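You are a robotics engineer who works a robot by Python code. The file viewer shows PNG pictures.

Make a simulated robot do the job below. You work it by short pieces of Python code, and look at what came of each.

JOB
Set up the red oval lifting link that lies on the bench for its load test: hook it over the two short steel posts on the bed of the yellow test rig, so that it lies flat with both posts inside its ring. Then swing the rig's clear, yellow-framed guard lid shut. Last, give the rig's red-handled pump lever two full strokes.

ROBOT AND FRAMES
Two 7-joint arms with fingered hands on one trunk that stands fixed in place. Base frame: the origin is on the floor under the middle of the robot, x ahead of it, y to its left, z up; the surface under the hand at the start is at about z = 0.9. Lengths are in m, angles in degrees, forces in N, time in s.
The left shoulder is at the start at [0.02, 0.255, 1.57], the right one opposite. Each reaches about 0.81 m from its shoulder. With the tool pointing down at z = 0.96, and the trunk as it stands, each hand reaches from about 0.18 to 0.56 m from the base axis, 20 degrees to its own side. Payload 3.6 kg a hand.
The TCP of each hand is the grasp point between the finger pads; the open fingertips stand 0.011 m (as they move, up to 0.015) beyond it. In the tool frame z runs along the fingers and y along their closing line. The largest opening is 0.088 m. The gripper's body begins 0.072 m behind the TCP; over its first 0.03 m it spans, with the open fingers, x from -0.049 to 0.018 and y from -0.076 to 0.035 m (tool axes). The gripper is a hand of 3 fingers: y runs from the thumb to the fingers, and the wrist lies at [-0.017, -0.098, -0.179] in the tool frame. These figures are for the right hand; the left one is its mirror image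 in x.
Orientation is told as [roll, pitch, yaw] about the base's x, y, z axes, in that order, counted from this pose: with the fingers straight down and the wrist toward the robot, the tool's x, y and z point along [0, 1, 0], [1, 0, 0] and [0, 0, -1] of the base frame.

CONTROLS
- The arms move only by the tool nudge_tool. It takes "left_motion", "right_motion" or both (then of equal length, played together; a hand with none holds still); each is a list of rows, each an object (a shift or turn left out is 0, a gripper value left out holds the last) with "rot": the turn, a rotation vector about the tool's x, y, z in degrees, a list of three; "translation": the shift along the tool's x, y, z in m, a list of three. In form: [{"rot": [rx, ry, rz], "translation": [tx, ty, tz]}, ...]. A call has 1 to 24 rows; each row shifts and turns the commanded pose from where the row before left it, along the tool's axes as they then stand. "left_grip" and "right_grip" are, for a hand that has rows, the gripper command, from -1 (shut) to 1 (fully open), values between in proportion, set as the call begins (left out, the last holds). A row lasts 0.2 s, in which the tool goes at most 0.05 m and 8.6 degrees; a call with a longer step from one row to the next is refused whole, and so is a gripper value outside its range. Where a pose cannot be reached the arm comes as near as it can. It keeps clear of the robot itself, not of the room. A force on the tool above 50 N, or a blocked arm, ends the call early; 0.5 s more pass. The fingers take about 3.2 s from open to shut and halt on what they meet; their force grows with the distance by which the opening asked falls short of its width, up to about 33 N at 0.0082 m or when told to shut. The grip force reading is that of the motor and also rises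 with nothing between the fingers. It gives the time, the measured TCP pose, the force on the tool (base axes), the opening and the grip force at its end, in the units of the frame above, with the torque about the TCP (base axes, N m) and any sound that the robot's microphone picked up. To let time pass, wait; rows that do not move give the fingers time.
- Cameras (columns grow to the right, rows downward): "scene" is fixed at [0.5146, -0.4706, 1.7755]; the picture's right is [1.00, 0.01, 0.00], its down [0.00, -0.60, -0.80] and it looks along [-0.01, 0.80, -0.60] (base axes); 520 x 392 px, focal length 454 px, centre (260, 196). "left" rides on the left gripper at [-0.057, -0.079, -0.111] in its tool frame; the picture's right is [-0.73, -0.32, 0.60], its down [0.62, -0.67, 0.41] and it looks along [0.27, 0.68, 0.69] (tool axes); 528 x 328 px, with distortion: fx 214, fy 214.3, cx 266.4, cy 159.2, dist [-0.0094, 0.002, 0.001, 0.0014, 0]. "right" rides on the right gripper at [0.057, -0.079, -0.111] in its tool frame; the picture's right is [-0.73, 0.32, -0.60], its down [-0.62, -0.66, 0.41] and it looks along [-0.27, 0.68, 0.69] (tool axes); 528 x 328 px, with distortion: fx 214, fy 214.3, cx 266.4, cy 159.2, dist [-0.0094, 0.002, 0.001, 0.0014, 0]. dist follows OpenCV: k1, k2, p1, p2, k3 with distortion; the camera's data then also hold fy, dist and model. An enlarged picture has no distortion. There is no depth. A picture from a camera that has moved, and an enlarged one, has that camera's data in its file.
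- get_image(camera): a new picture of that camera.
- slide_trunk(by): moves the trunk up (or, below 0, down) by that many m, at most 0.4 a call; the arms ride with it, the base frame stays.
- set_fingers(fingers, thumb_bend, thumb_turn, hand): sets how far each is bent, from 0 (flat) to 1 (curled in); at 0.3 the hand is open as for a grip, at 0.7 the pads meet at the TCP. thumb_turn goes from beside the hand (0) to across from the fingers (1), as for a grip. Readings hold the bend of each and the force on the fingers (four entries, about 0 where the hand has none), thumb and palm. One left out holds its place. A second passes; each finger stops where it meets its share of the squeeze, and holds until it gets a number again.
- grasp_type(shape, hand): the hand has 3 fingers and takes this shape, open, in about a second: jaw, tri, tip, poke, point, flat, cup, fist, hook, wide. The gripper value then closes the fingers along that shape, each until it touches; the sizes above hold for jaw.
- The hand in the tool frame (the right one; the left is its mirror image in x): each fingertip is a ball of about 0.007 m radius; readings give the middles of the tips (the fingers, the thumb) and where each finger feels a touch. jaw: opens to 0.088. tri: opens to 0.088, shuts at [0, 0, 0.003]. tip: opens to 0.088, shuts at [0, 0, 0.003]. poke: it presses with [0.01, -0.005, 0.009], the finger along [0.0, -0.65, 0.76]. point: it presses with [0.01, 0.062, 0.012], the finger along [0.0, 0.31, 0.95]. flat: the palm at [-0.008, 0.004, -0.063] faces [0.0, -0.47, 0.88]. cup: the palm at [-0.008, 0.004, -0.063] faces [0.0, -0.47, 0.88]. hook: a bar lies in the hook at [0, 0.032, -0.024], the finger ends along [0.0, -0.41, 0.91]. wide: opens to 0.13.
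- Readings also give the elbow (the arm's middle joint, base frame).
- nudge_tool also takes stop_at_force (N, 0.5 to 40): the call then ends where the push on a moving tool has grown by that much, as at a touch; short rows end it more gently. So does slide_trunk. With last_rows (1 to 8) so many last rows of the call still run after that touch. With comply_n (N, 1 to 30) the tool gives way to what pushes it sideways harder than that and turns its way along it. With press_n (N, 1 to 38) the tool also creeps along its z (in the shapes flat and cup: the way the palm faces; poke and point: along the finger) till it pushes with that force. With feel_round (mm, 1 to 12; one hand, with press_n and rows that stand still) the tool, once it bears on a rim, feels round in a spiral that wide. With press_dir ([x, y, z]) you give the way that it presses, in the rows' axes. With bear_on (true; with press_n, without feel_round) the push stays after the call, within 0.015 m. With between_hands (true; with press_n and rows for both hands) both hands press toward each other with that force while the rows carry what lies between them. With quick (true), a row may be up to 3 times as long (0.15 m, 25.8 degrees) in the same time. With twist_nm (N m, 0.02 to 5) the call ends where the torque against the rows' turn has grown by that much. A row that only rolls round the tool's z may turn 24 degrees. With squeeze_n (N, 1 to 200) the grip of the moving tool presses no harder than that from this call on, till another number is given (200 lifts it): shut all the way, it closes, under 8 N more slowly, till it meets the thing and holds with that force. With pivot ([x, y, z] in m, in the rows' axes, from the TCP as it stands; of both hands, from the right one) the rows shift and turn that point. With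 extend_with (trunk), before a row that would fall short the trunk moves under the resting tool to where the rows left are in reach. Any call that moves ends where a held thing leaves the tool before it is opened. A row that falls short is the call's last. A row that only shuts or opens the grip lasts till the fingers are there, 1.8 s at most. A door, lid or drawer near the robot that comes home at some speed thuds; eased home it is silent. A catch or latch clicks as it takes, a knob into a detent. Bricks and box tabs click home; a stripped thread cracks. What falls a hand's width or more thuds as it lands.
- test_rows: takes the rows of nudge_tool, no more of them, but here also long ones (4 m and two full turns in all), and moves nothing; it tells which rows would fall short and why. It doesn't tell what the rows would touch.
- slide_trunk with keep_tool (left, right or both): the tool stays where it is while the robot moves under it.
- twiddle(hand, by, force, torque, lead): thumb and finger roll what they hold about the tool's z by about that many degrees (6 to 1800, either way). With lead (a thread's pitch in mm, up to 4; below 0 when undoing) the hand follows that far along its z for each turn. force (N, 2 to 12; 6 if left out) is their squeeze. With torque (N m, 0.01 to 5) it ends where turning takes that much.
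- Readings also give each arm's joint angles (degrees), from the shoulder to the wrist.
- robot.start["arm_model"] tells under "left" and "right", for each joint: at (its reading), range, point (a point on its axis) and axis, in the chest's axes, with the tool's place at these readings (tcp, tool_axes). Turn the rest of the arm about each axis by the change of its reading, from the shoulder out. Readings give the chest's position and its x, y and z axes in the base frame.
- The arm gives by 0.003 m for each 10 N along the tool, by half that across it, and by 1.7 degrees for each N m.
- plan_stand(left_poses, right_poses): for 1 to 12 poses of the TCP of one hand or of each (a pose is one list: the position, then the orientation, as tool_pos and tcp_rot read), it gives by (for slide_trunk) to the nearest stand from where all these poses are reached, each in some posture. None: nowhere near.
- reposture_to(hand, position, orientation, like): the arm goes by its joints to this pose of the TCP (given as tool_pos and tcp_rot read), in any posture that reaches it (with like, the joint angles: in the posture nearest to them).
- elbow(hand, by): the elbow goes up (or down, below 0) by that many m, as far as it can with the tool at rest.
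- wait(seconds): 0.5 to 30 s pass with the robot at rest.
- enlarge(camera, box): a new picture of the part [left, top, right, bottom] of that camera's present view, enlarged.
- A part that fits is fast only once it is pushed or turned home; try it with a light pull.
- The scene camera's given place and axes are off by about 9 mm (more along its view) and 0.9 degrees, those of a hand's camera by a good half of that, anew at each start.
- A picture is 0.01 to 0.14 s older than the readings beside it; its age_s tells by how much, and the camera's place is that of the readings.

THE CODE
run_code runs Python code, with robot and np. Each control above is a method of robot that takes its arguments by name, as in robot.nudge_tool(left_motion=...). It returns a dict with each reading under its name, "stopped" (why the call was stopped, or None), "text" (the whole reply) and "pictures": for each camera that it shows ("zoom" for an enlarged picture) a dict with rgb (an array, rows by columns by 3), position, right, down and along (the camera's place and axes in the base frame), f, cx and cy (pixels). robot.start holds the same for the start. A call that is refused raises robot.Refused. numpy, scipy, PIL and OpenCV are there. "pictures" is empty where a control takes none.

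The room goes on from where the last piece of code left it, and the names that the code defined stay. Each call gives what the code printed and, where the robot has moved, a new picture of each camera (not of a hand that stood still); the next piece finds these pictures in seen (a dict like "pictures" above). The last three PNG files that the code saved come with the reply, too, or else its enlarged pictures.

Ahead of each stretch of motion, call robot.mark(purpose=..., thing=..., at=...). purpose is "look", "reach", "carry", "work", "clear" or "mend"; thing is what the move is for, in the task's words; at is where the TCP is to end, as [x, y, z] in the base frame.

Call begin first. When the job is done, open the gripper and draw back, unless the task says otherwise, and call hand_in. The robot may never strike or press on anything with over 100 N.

Request:
begin()

```text
The code runs in /workdir/runs/start0.
t: 0.0
left_tool_pos: [0.3453, 0.457, 1.526]
left_tcp_rot: [-0.1, 0.1, -0.1]
left_contact_force: [0.0, 0.5, 1.1]
left_wrist_torque: [0.02, -0.04, 0.01]
left_width: 0.0877
left_finger_force: 0.1
left_shape: jaw
left_bend: [0.3, 0.3, 0.97]
left_finger forces: [0.1, 0.0, 0.0, 0.0, 0.0, 0.0]
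left_fingertips: [[-0.0098, 0.0512, 0.0029], [0.0099, 0.0503, 0.0031], [-0.0003, -0.0514, 0.0002]]
left_joint angles: [3.1, 76.7, 36.7, 122.4, 81.6, -97.4, 24.1]
left_elbow: [0.0459, 0.5653, 1.5173]
right_tool_pos: [0.5192, 0.0133, 1.4887]
right_tcp_rot: [-0.1, 0.1, 0.1]
right_contact_force: [-0.3, 0.3, -1.3]
right_wrist_torque: [0.04, -0.01, 0.02]
right_width: 0.0878
right_finger_force: 0.0
right_shape: jaw
right_bend: [0.3, 0.3, 0.97]
right_finger forces: [0.0, 0.0, 0.0, 0.1, 0.0, 0.0]
right_fingertips: [[0.0097, 0.0511, 0.0028], [-0.01, 0.0513, 0.0025], [0.0005, -0.0512, 0.001]]
right_joint angles: [107.7, 9.5, -94.8, 85.6, -108.7, 80.9, -101.6]
right_elbow: [0.3162, -0.2768, 1.6618]
trunk travel left (down, up): [-0.711, 0.046]
chest position: [0.0039, 0.0035, 1.5694]
chest axes: [[1.0, 0.0004, -0.0028], [-0.0004, 1.0, -0.0014], [0.0028, 0.0014, 1.0]]
at 0 s; pictures: scene, right, left
```

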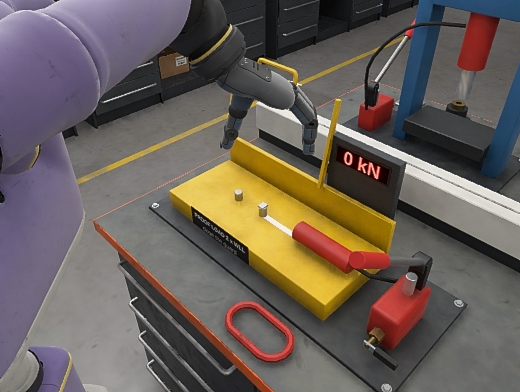

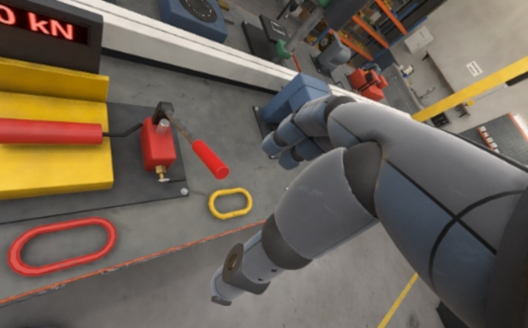

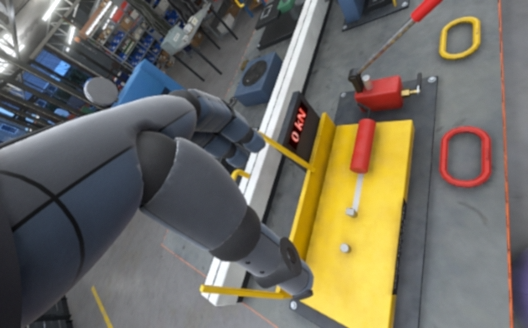

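```python
import json
from PIL import Image
S=robot.start
print(S.keys())
for k,p in S['pictures'].items():
    print(k,{a:(np.round(b,4).tolist() if a!='rgb' and not isinstance(b,str) else (b if a!='rgb' else b.shape)) for a,b in p.items()})
print(S['arm_model'])
for k,p in S['pictures'].items():
    Image.fromarray(p['rgb']).resize((p['rgb'].shape[1]*3,p['rgb'].shape[0]*3),Image.LANCZOS).save(f'{k}0.png')
```

```text
dict_keys(['stopped', 'text', 't', 'left_tool_pos', 'left_tcp_rot', 'left_contact_force', 'left_wrist_torque', 'left_width', 'left_finger_force', 'left_shape', 'left_bend', 'left_finger forces', 'left_fingertips', 'left_joint angles', 'left_elbow', 'right_tool_pos', 'right_tcp_rot', 'right_contact_force', 'right_wrist_torque', 'right_width', 'right_finger_force', 'right_shape', 'right_bend', 'right_finger forces', 'right_fingertips', 'right_joint angles', 'right_elbow', 'trunk travel left (down, up)', 'chest position', 'chest axes', 'pictures', 'arm_model'])
scene {'position': [0.5146, -0.4706, 1.7755], 'right': [1.0, 0.0065, 0.0], 'down': [0.0039, -0.6025, -0.7981], 'along': [-0.0052, 0.7981, -0.6025], 'f': 453.6, 'cx': 260.0, 'cy': 196.0, 'age_s': 0.101, 'rgb': (392, 520, 3)}
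right {'position': [0.4405, 0.071, 1.5991], 'right': [0.319, -0.7341, 0.5994], 'down': [-0.6645, -0.6242, -0.4108], 'along': [0.6757, -0.2673, -0.687], 'f': 214.0, 'cx': 266.4, 'cy': 159.2, 'fy': 214.3, 'dist': [-0.0094, 0.002, 0.001, 0.0014, 0.0], 'model': 'radial', 'age_s': 0.125, 'rgb': (328, 528, 3)}
left {'position': [0.2676, 0.4011, 1.6381], 'right': [-0.3187, -0.7359, -0.5974], 'down': [-0.6648, 0.6228, -0.4124], 'along': [0.6755, 0.2658, -0.6877], 'f': 214.0, 'cx': 266.4, 'cy': 159.2, 'fy': 214.3, 'dist': [-0.0094, 0.002, 0.001, 0.0014, 0.0], 'model': 'radial', 'age_s': 0.109, 'rgb': (328, 528, 3)}
{'left': {'at': [3.08, 76.67, 36.68, 122.41, 81.64, -97.45, 24.1], 'range': [[-66.0, 170.0], [-23.0, 147.0], [-147.0, 147.0], [2.0, 144.0], [-164.0, 164.0], [-115.0, 115.0], [-172.0, 172.0]], 'point': [[0.0165, 0.1844, 0.0011], [0.0165, 0.2525, 0.0012], [0.0177, 0.3436, -0.0202], [0.0429, 0.5601, -0.052], [0.1144, 0.5488, 0.0121], [0.24, 0.4693, 0.1396], [0.2733, 0.4693, 0.0958]], 'axis': [[0.0, -1.0, -0.0014], [0.9984, -0.0001, 0.056], [-0.0129, -0.9734, 0.2288], [0.6401, -0.1839, -0.7459], [-0.6416, 0.4061, -0.6507], [-0.3251, -0.9123, -0.2489], [-0.6058, -0.0012, 0.7956]], 'slides': [False, False, False, False, False, False, False], 'tcp': [0.3387, 0.4528, -0.0389], 'tool_axes': [[0.0002, 1.0, 0.0017], [1.0, -0.0002, 0.005], [0.005, 0.0017, -1.0]]}, 'right': {'at': [107.7, 9.48, -94.76, 85.63, -108.7, 80.92, -101.55], 'range': [[-66.0, 170.0], [-23.0, 147.0], [-147.0, 147.0], [2.0, 144.0], [-164.0, 164.0], [-115.0, 115.0], [-172.0, 172.0]], 'point': [[0.0165, -0.1887, 0.0006], [0.0165, -0.2568, 0.0005], [0.1044, -0.2722, 0.0287], [0.3147, -0.2796, 0.0938], [0.3649, -0.1974, 0.1023], [0.4144, -0.0079, 0.1015], [0.4477, -0.0078, 0.0577]], 'axis': [[0.0, -1.0, -0.0014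], [0.3062, 0.0013, -0.952], [0.939, -0.165, 0.3018], [-0.2922, 0.0805, 0.953], [0.2526, 0.9676, -0.0043], [-0.7801, 0.2011, -0.5925], [0.6051, 0.0016, -0.7961]], 'slides': [False, False, False, False, False, False, False], 'tcp': [0.513, 0.0092, -0.0771], 'tool_axes': [[-0.0003, 1.0, 0.0017], [1.0, 0.0003, 0.0042], [0.0042, 0.0017, -1.0]]}}
at 0 s; pictures: scene0.png, right0.png, left0.png
```

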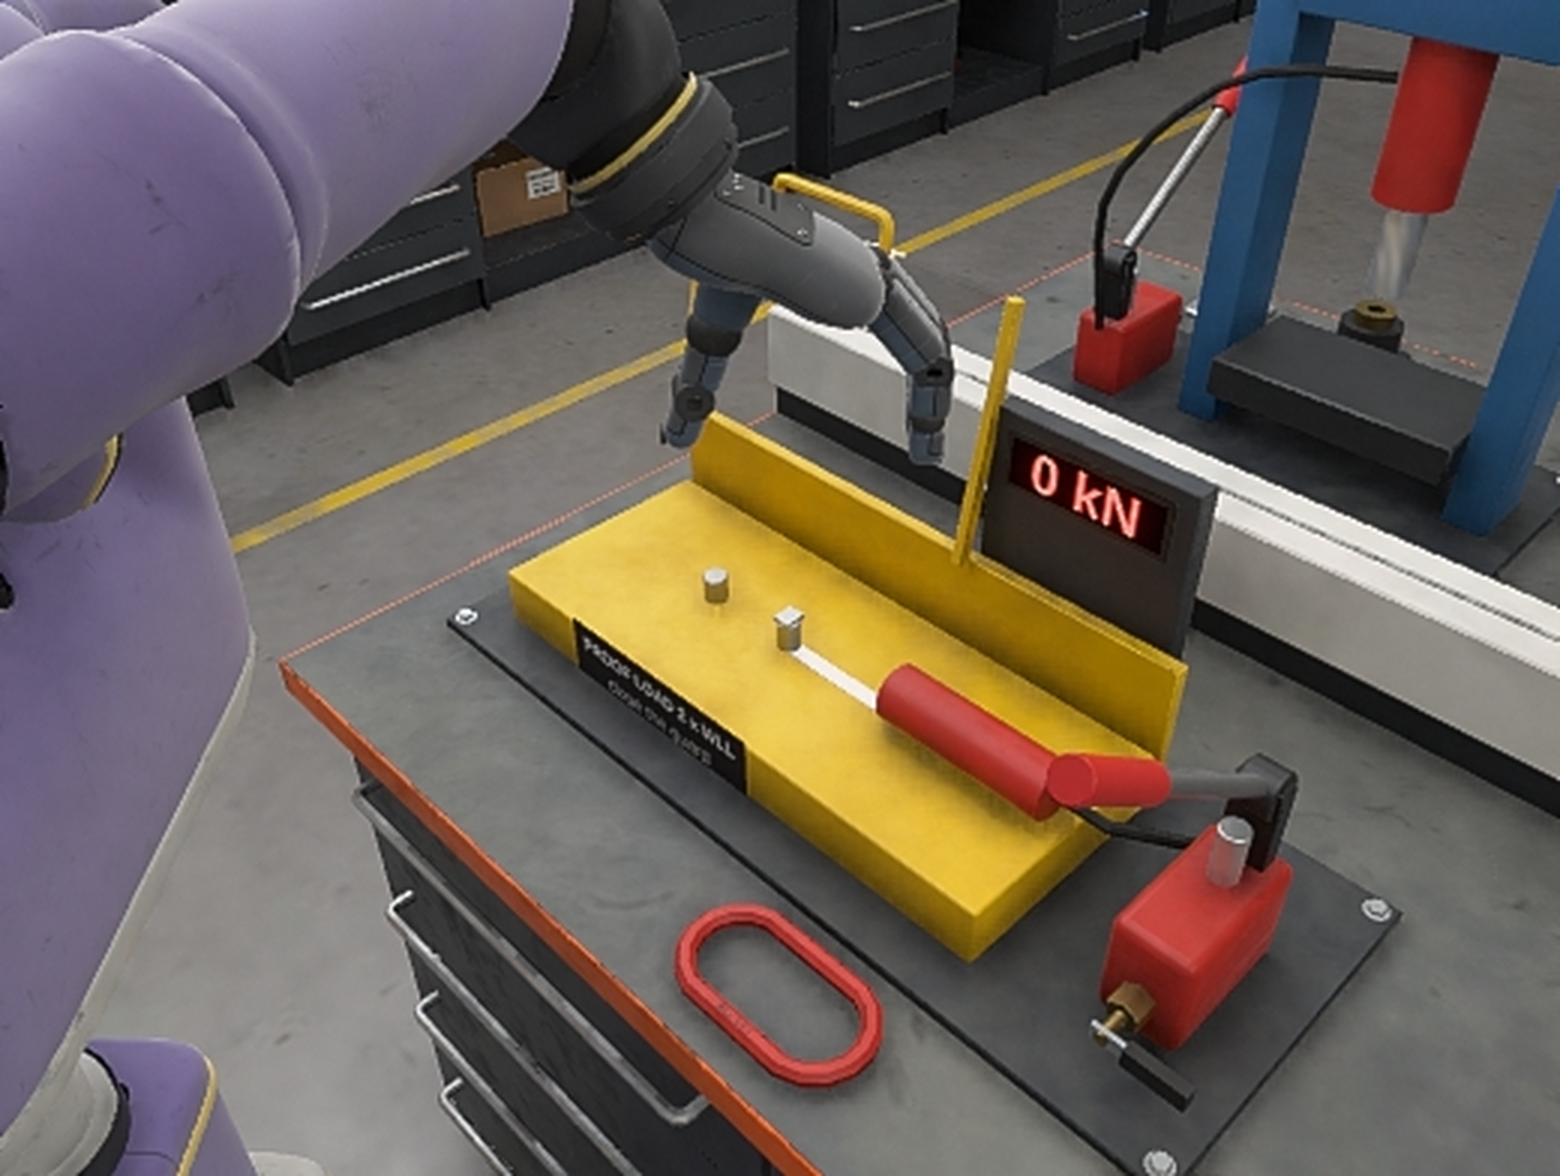

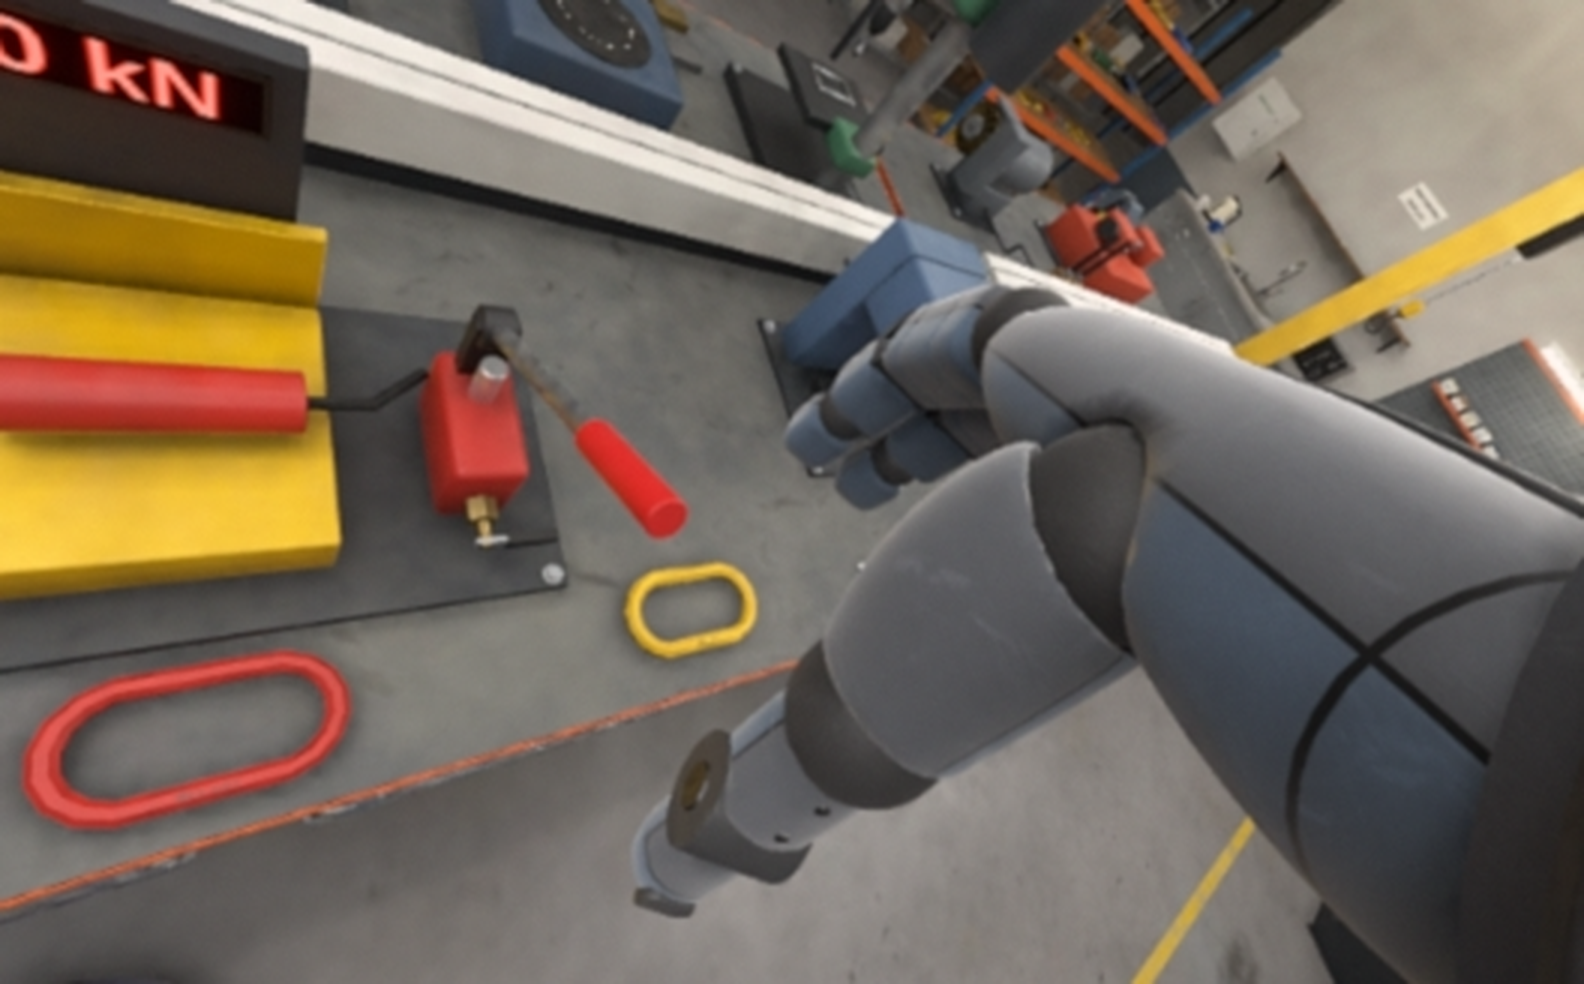

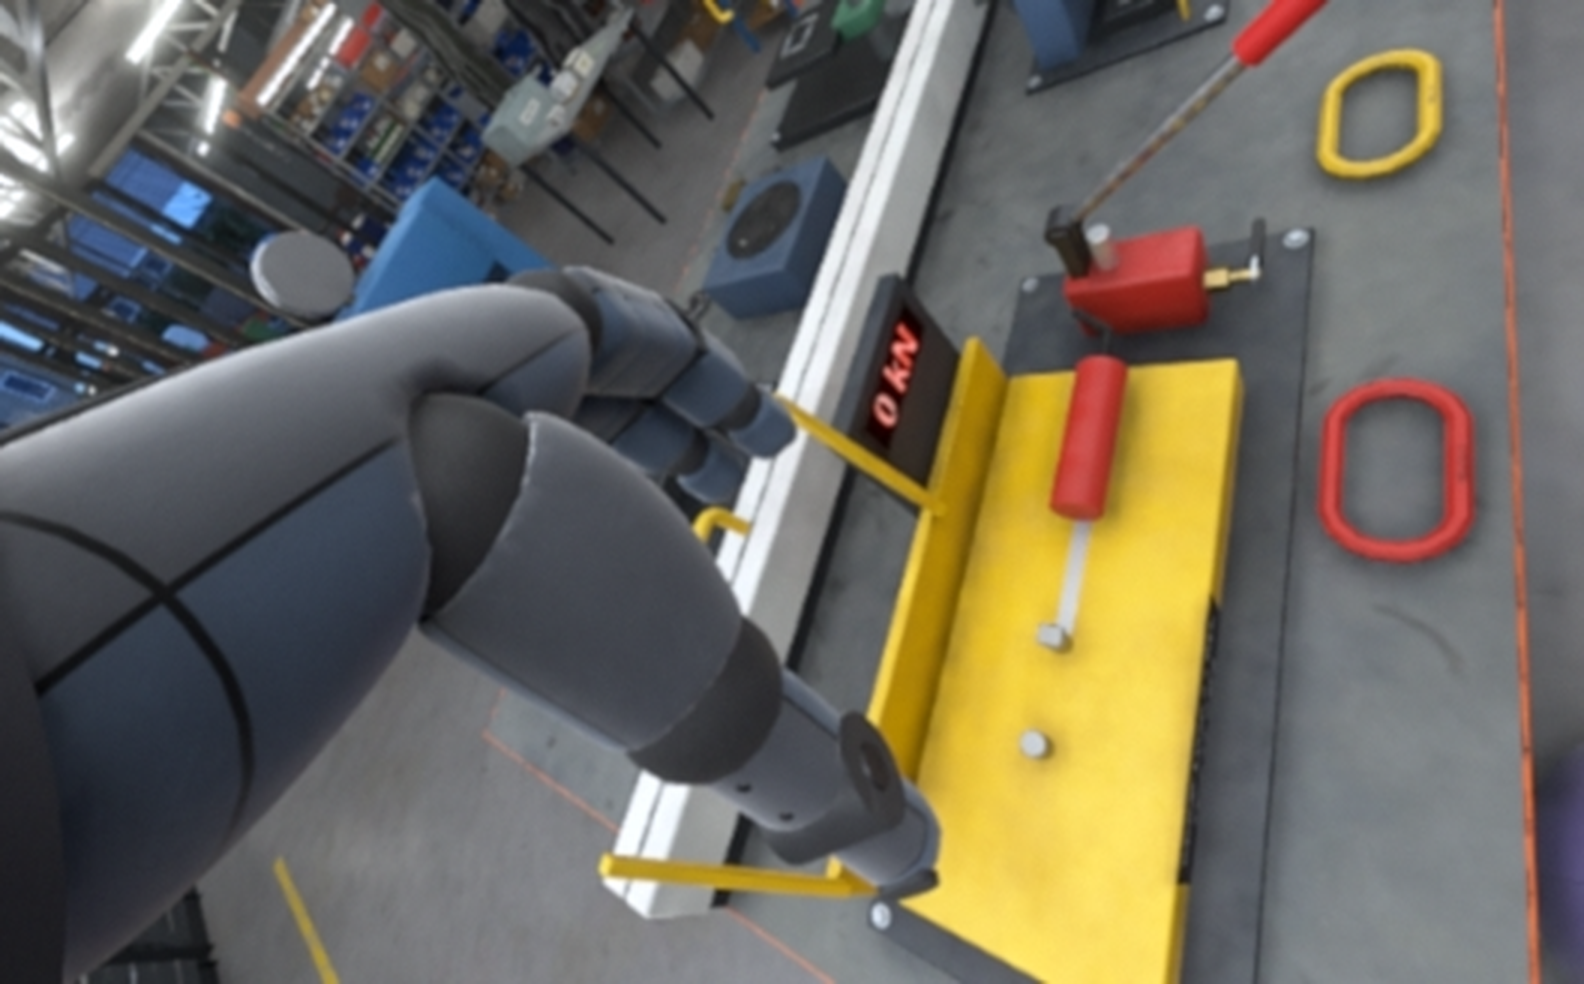

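```python
Z={}
def enl(cam,box,name=None):
    r=robot.enlarge(camera=cam,box=box)
    p=r['pictures']['zoom']
    if name:
        Z[name]=p
        Image.fromarray(p['rgb']).save(name+'.png')
    return p
p=enl('scene',[160,130,340,265],'sA')
print({a:(np.round(b,4).tolist() if a!='rgb' and not isinstance(b,str) else (b if a!='rgb' else b.shape)) for a,b in p.items()})
p=enl('scene',[200,270,360,392],'sB')
p=enl('scene',[330,230,480,380],'sC')
```

```text
{'position': [0.5146, -0.4706, 1.7755], 'right': [1.0, 0.0065, 0.0], 'down': [0.0039, -0.6025, -0.7981], 'along': [-0.0052, 0.7981, -0.6025], 'f': 1310.5, 'cx': 288.9, 'cy': 191.7, 'age_s': 0.101, 'rgb': (392, 520, 3)}
at 0 s; pictures: sA.png, sB.png, sC.png
```

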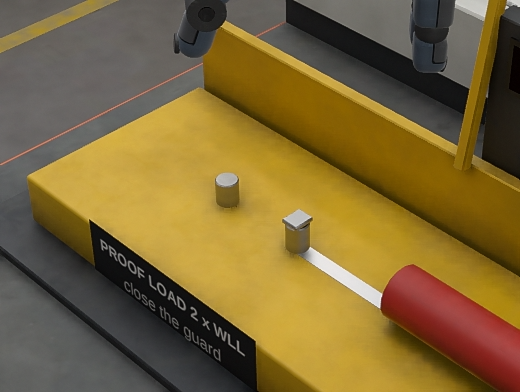

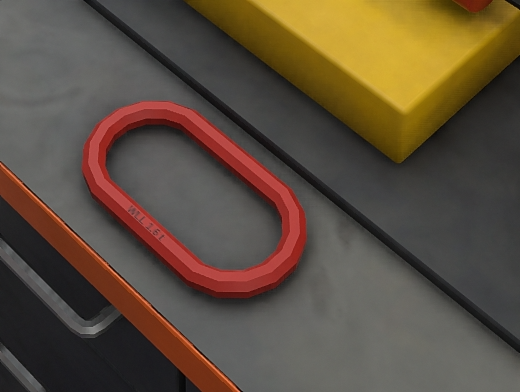

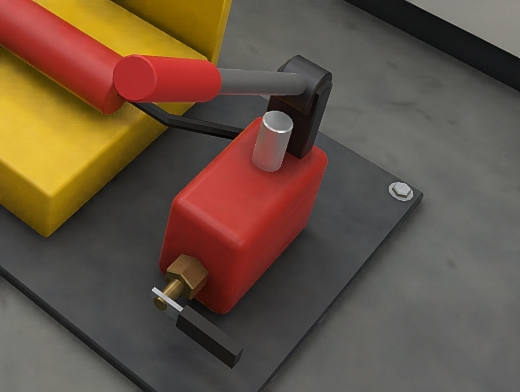

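```python
p=enl('left',[280,170,430,270],'lA')
print({a:(np.round(b,4).tolist() if a!='rgb' and not isinstance(b,str) else (b if a!='rgb' else b.shape)) for a,b in p.items()})
p=enl('left',[370,100,520,200],'lB')
p=enl('left',[320,0,500,120],'lC')
```

```text
{'position': [0.2676, 0.4011, 1.6381], 'right': [-0.3187, -0.7359, -0.5974], 'down': [-0.6648, 0.6228, -0.4124], 'along': [0.6755, 0.2658, -0.6877], 'f': 701.5, 'cx': -27.0, 'cy': -35.0, 'age_s': 0.109, 'rgb': (328, 528, 3)}
at 0 s; pictures: lA.png, lB.png, lC.png
```

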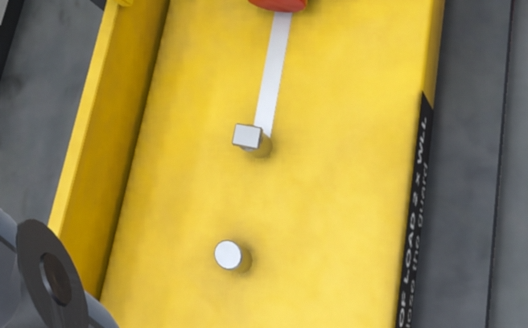

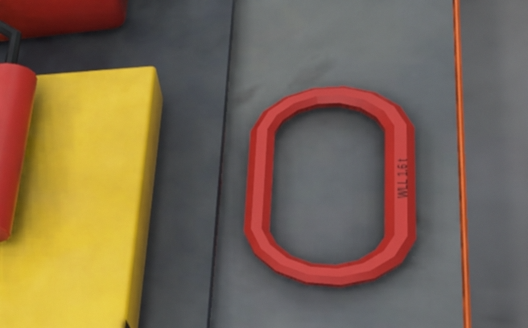

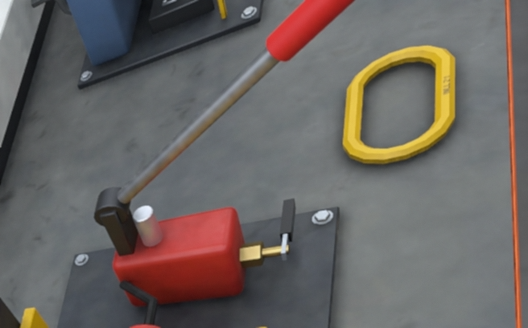

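```python
p=enl('right',[0,185,160,295],'rB')
print({a:(np.round(b,4).tolist() if a!='rgb' and not isinstance(b,str) else (b if a!='rgb' else b.shape)) for a,b in p.items()})
p=enl('right',[90,90,260,205],'rC')
p=enl('scene',[210,40,390,200],'sD')
```

```text
{'position': [0.4405, 0.071, 1.5991], 'right': [0.319, -0.7341, 0.5994], 'down': [-0.6645, -0.6242, -0.4108], 'along': [0.6757, -0.2673, -0.687], 'f': 631.7, 'cx': 812.2, 'cy': -76.2, 'age_s': 0.125, 'rgb': (328, 528, 3)}
at 0 s; pictures: rB.png, rC.png, sD.png
```

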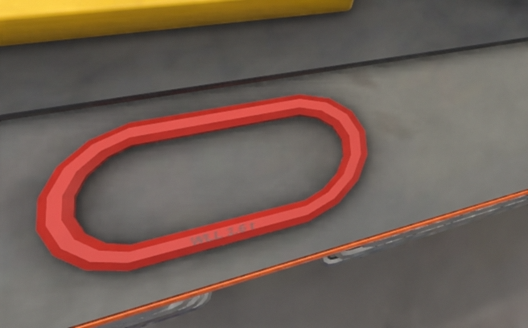

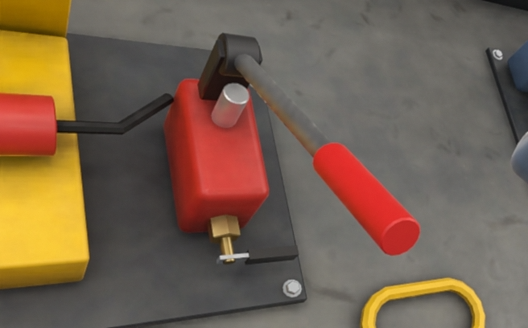

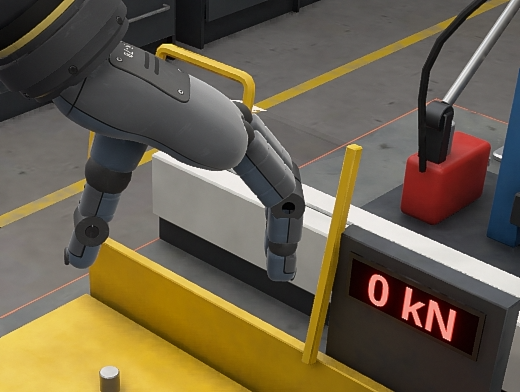

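```python
import cv2
from scipy.spatial.transform import Rotation as Rot
from scipy.optimize import least_squares
np.set_printoptions(precision=4,suppress=True,linewidth=150)
def camR(p): return np.array([p['right'],p['down'],p['along']],float).T
def ray(p,u,v):
    if 'dist' in p:
        K=np.array([[p['f'],0,p['cx']],[0,p['fy'],p['cy']],[0,0,1]])
        x,y=cv2.undistortPoints(np.array([[[u,v]]],float),K,np.array(p['dist']))[0,0]
    else:
        x=(u-p['cx'])/p['f'];y=(v-p['cy'])/p['f']
    d=camR(p)@np.array([x,y,1.]);return np.array(p['position'],float),d/np.linalg.norm(d)
def proj(p,X):
    X=np.atleast_2d(np.array(X,float))
    c=(X-np.array(p['position']))@camR(p)
    if 'dist' in p:
        K=np.array([[p['f'],0,p['cx']],[0,p['fy'],p['cy']],[0,0,1]])
        return cv2.projectPoints(c,np.zeros(3),np.zeros(3),K,np.array(p['dist']))[0][:,0].squeeze()
    return np.stack([c[:,0]/c[:,2]*p['f']+p['cx'],c[:,1]/c[:,2]*p['f']+p['cy']],1).squeeze()
def tri(obs):
    A=np.zeros((3,3));b=np.zeros(3);rs=[]
    for p,u,v in obs:
        o,d=ray(p,u,v);M=np.eye(3)-np.outer(d,d);A+=M;b+=M@o;rs.append((o,M))
    X=np.linalg.solve(A,b)
    return X,np.array([np.linalg.norm(M@(X-o)) for o,M in rs])
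def onz(p,u,v,z):
    o,d=ray(p,u,v);return o+d*(z-o[2])/d[2]
P0=S['pictures']
s0,r0,l0=P0['scene'],P0['right'],P0['left']
F={
'post1top':[(Z['sA'],227,179),(Z['lA'],228,254)],
'post2top':[(Z['sA'],297.5,218),(Z['lA'],247,135)],
'bedcornerFR':[(Z['sB'],403,110),(Z['lB'],155,67),(Z['rC'],89,260)],
'boltFR':[(s0,1160/3,1162/3),(Z['lC'],322,216),(Z['rC'],292,288)],
'boltBR':[(Z['sC'],401,189),(Z['lC'],81,259)],
'piston':[(Z['sC'],277,121),(Z['lC'],143,213),(Z['rC'],236,93)],
'levertip':[(Z['sC'],134,77),(Z['rC'],401,236)],
'levergripstart':[(Z['sC'],213,81),(Z['rC'],328,158),(Z['lC'],279,49)],
'valve':[(Z['sC'],166,299),(Z['rC'],231,258),(Z['lC'],285,248)],
'lidtopR':[(Z['sD'],353,147),(l0,778/3,397/3)],
'lidbotR':[(Z['sD'],310,360),(l0,940/3,510/3)],
'wallTopR':[(s0,1186/3,664/3),(l0,972/3,338/3),(r0,326/3,230/3)],
}
for k,o in F.items():
    print(k,*tri(o))
```

```text
post1top [0.4408 0.5516 1.015 ] [0.0076 0.0076]
post2top [0.5101 0.4815 1.022 ] [0.0071 0.0071]
bedcornerFR [0.6442 0.1771 0.9854] [0.0084 0.0045 0.0039]
boltFR [0.7555 0.0179 0.9294] [0.0074 0.0039 0.0038]
boltBR [0.9733 0.2317 0.9284] [0.0067 0.0067]
piston [0.8193 0.182  1.0712] [0.0068 0.0035 0.0044]
levertip [0.654  0.0138 1.2897] [0.0026 0.0026]
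levergripstart [0.717  0.0736 1.2243] [0.0087 0.0063 0.0052]
valve [0.727  0.0884 0.9675] [0.0089 0.004  0.005 ]
lidtopR [0.6886 0.5177 1.3079] [0.0057 0.0057]
lidbotR [0.6619 0.4955 1.0714] [0.0069 0.0069]
wallTopR [0.8228 0.3534 1.0724] [0.01   0.0064 0.0044]
at 0 s; pictures: none, as the robot has not moved
```

```python
from PIL import ImageDraw
def zoomat(cam,base,X,half=44,name=None):
    u,v=proj(base,X);H,W=base['rgb'].shape[:2]
    hw=half;hh=half*H/W
    u=min(max(u,hw),W-hw);v=min(max(v,hh),H-hh)
    p=robot.enlarge(camera=cam,box=[int(round(u-hw)),int(round(v-hh)),int(round(u+hw)),int(round(v+hh))])['pictures']['zoom']
    if name: Z[name]=p
    return p
def grid(p,scale=2,step=50,pts=None,lines=None,label=None):
    im=Image.fromarray(p['rgb']).resize((int(p['rgb'].shape[1]*scale),int(p['rgb'].shape[0]*scale)),Image.LANCZOS)
    d=ImageDraw.Draw(im,'RGBA')
    H,W=p['rgb'].shape[:2]
    if step:
        for x in range(0,W,step):
            d.line([(x*scale,0),(x*scale,H*scale)],fill=(0,255,255,60));d.text((x*scale+2,2),str(x),fill=(0,255,255,255))
        for y in range(0,H,step):
            d.line([(0,y*scale),(W*scale,y*scale)],fill=(0,255,255,60));d.text((2,y*scale+2),str(y),fill=(0,255,255,255))
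    if pts is not None:
        for X in pts:
            u,v=proj(p,X)*scale
            d.line([(u-5,v),(u+5,v)],fill=(0,255,0,255));d.line([(u,v-5),(u,v+5)],fill=(0,255,0,255))
    if lines is not None:
        for L in lines:
            L=np.array(L)
            if np.min((L-np.array(p['position']))@np.array(p['along']))<0.02: continue
            q=proj(p,L)*scale
            d.line([tuple(a) for a in q],fill=(0,255,0,200))
    if label: d.text((W*scale-80,H*scale-14),label,fill=(255,0,255,255))
    return im
def mosaic(ims,cols,name):
    w=max(i.width for i in ims);h=max(i.height for i in ims)
    rows=(len(ims)+cols-1)//cols
    M=Image.new('RGB',(w*cols,h*rows))
    for k,i in enumerate(ims): M.paste(i,((k%cols)*w,(k//cols)*h))
    M.save(name)
a=zoomat('scene',s0,[0.475,0.517,1.01],name='s_posts')
b=zoomat('left',l0,[0.475,0.517,1.01],name='l_posts')
grid(a,3).save('a.png');grid(b,3).save('b.png')
c=enl('scene',[205,80,335,178],'s_hand')
def toolR(rpy):
    R0=np.array([[0,1,0],[1,0,0],[0,0,-1]],float).T
    return Rot.from_euler('xyz',rpy,degrees=True).as_matrix()@R0
tips=np.array(S['right_tool_pos'])+np.array(S['right_fingertips'])@toolR(S['right_tcp_rot']).T
grid(c,3,pts=tips).save('c.png')
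```

```text
at 0 s; pictures: b.png, s_hand.png, c.png
```

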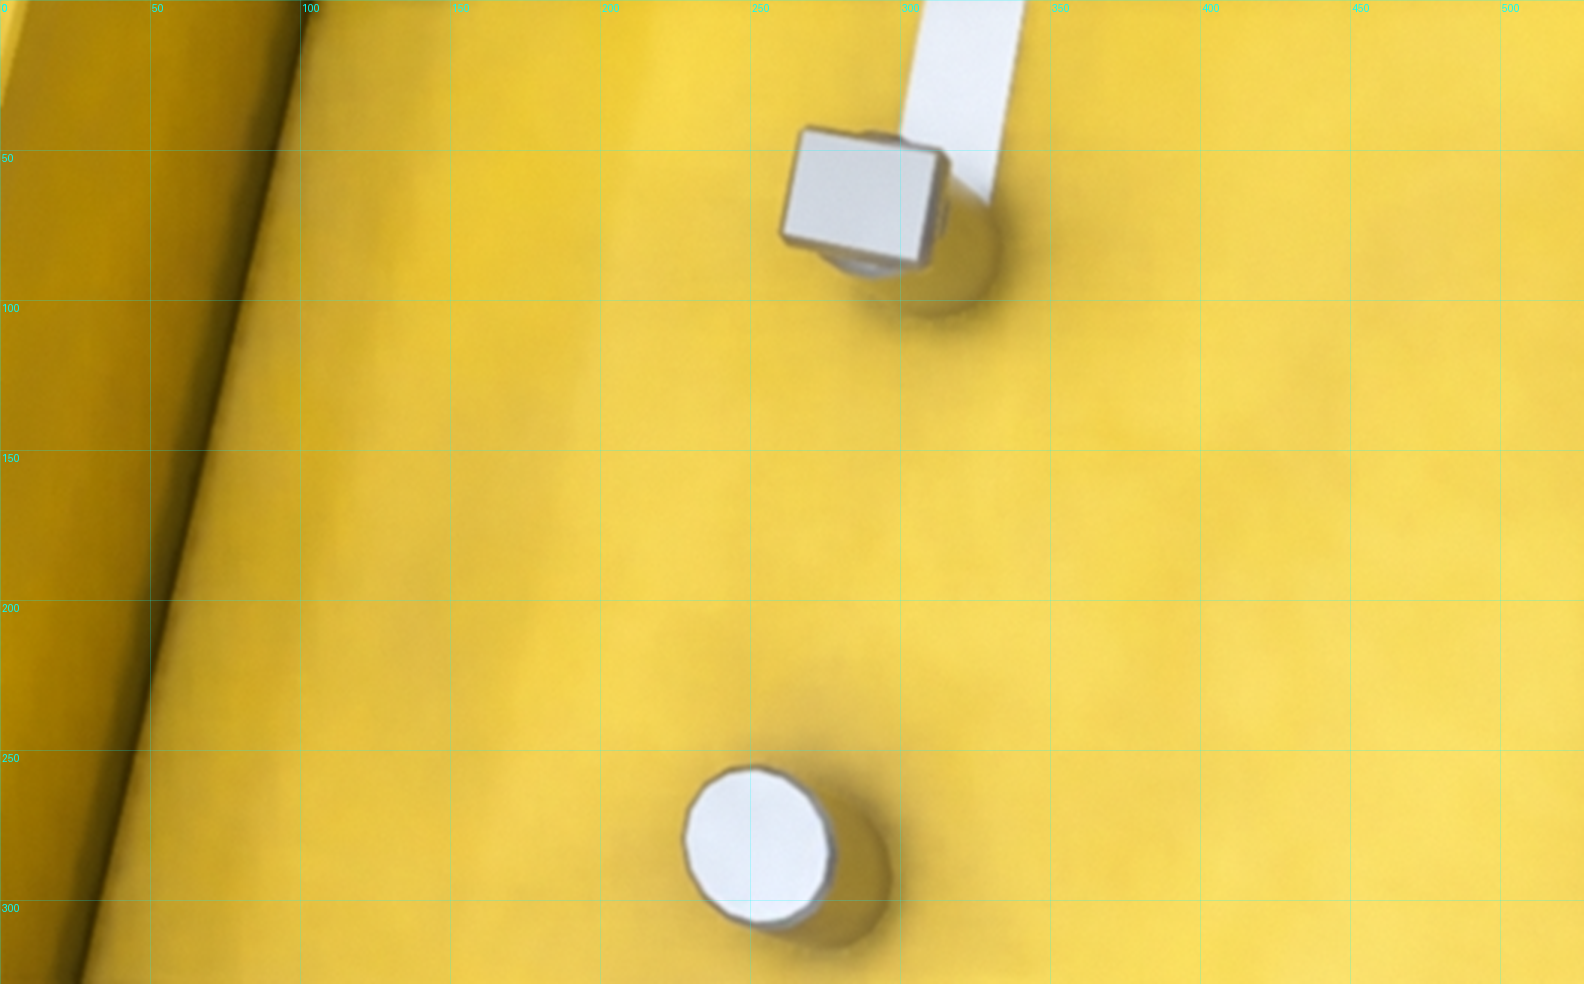

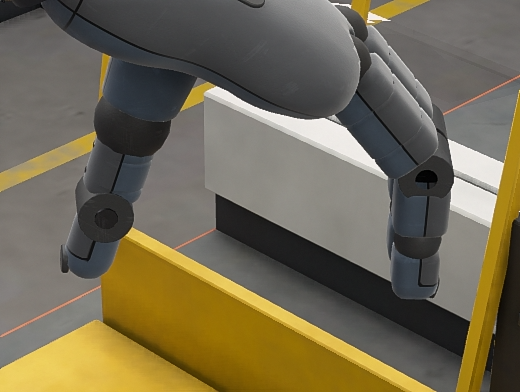

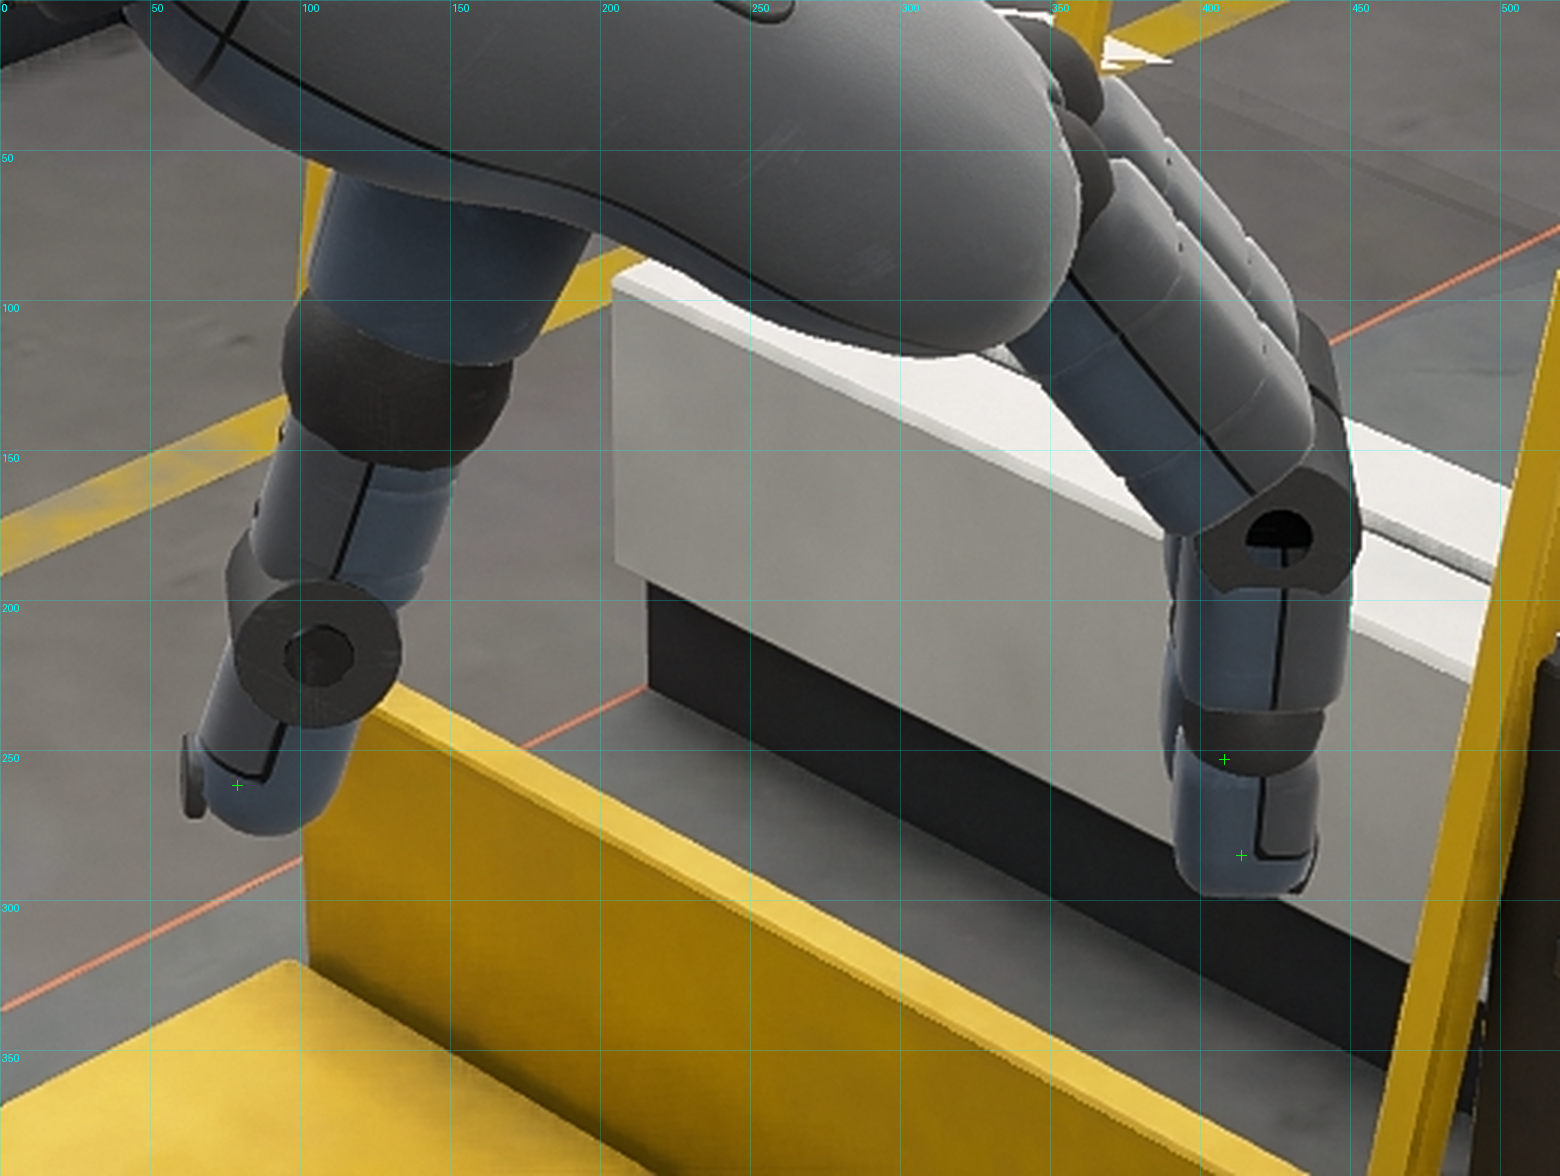

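```python
p=enl('scene',[240,45,370,143],'s_lid')
im=grid(p,3);im.save('a.png')
p=enl('left',[180,100,400,328],'l_lid');grid(p,3).save('b.png')
grid(Z['s_posts'],3).save('c.png')
Image.open('a.png').save('a.png')
```

```text
at 0 s; pictures: b.png, c.png, a.png
```

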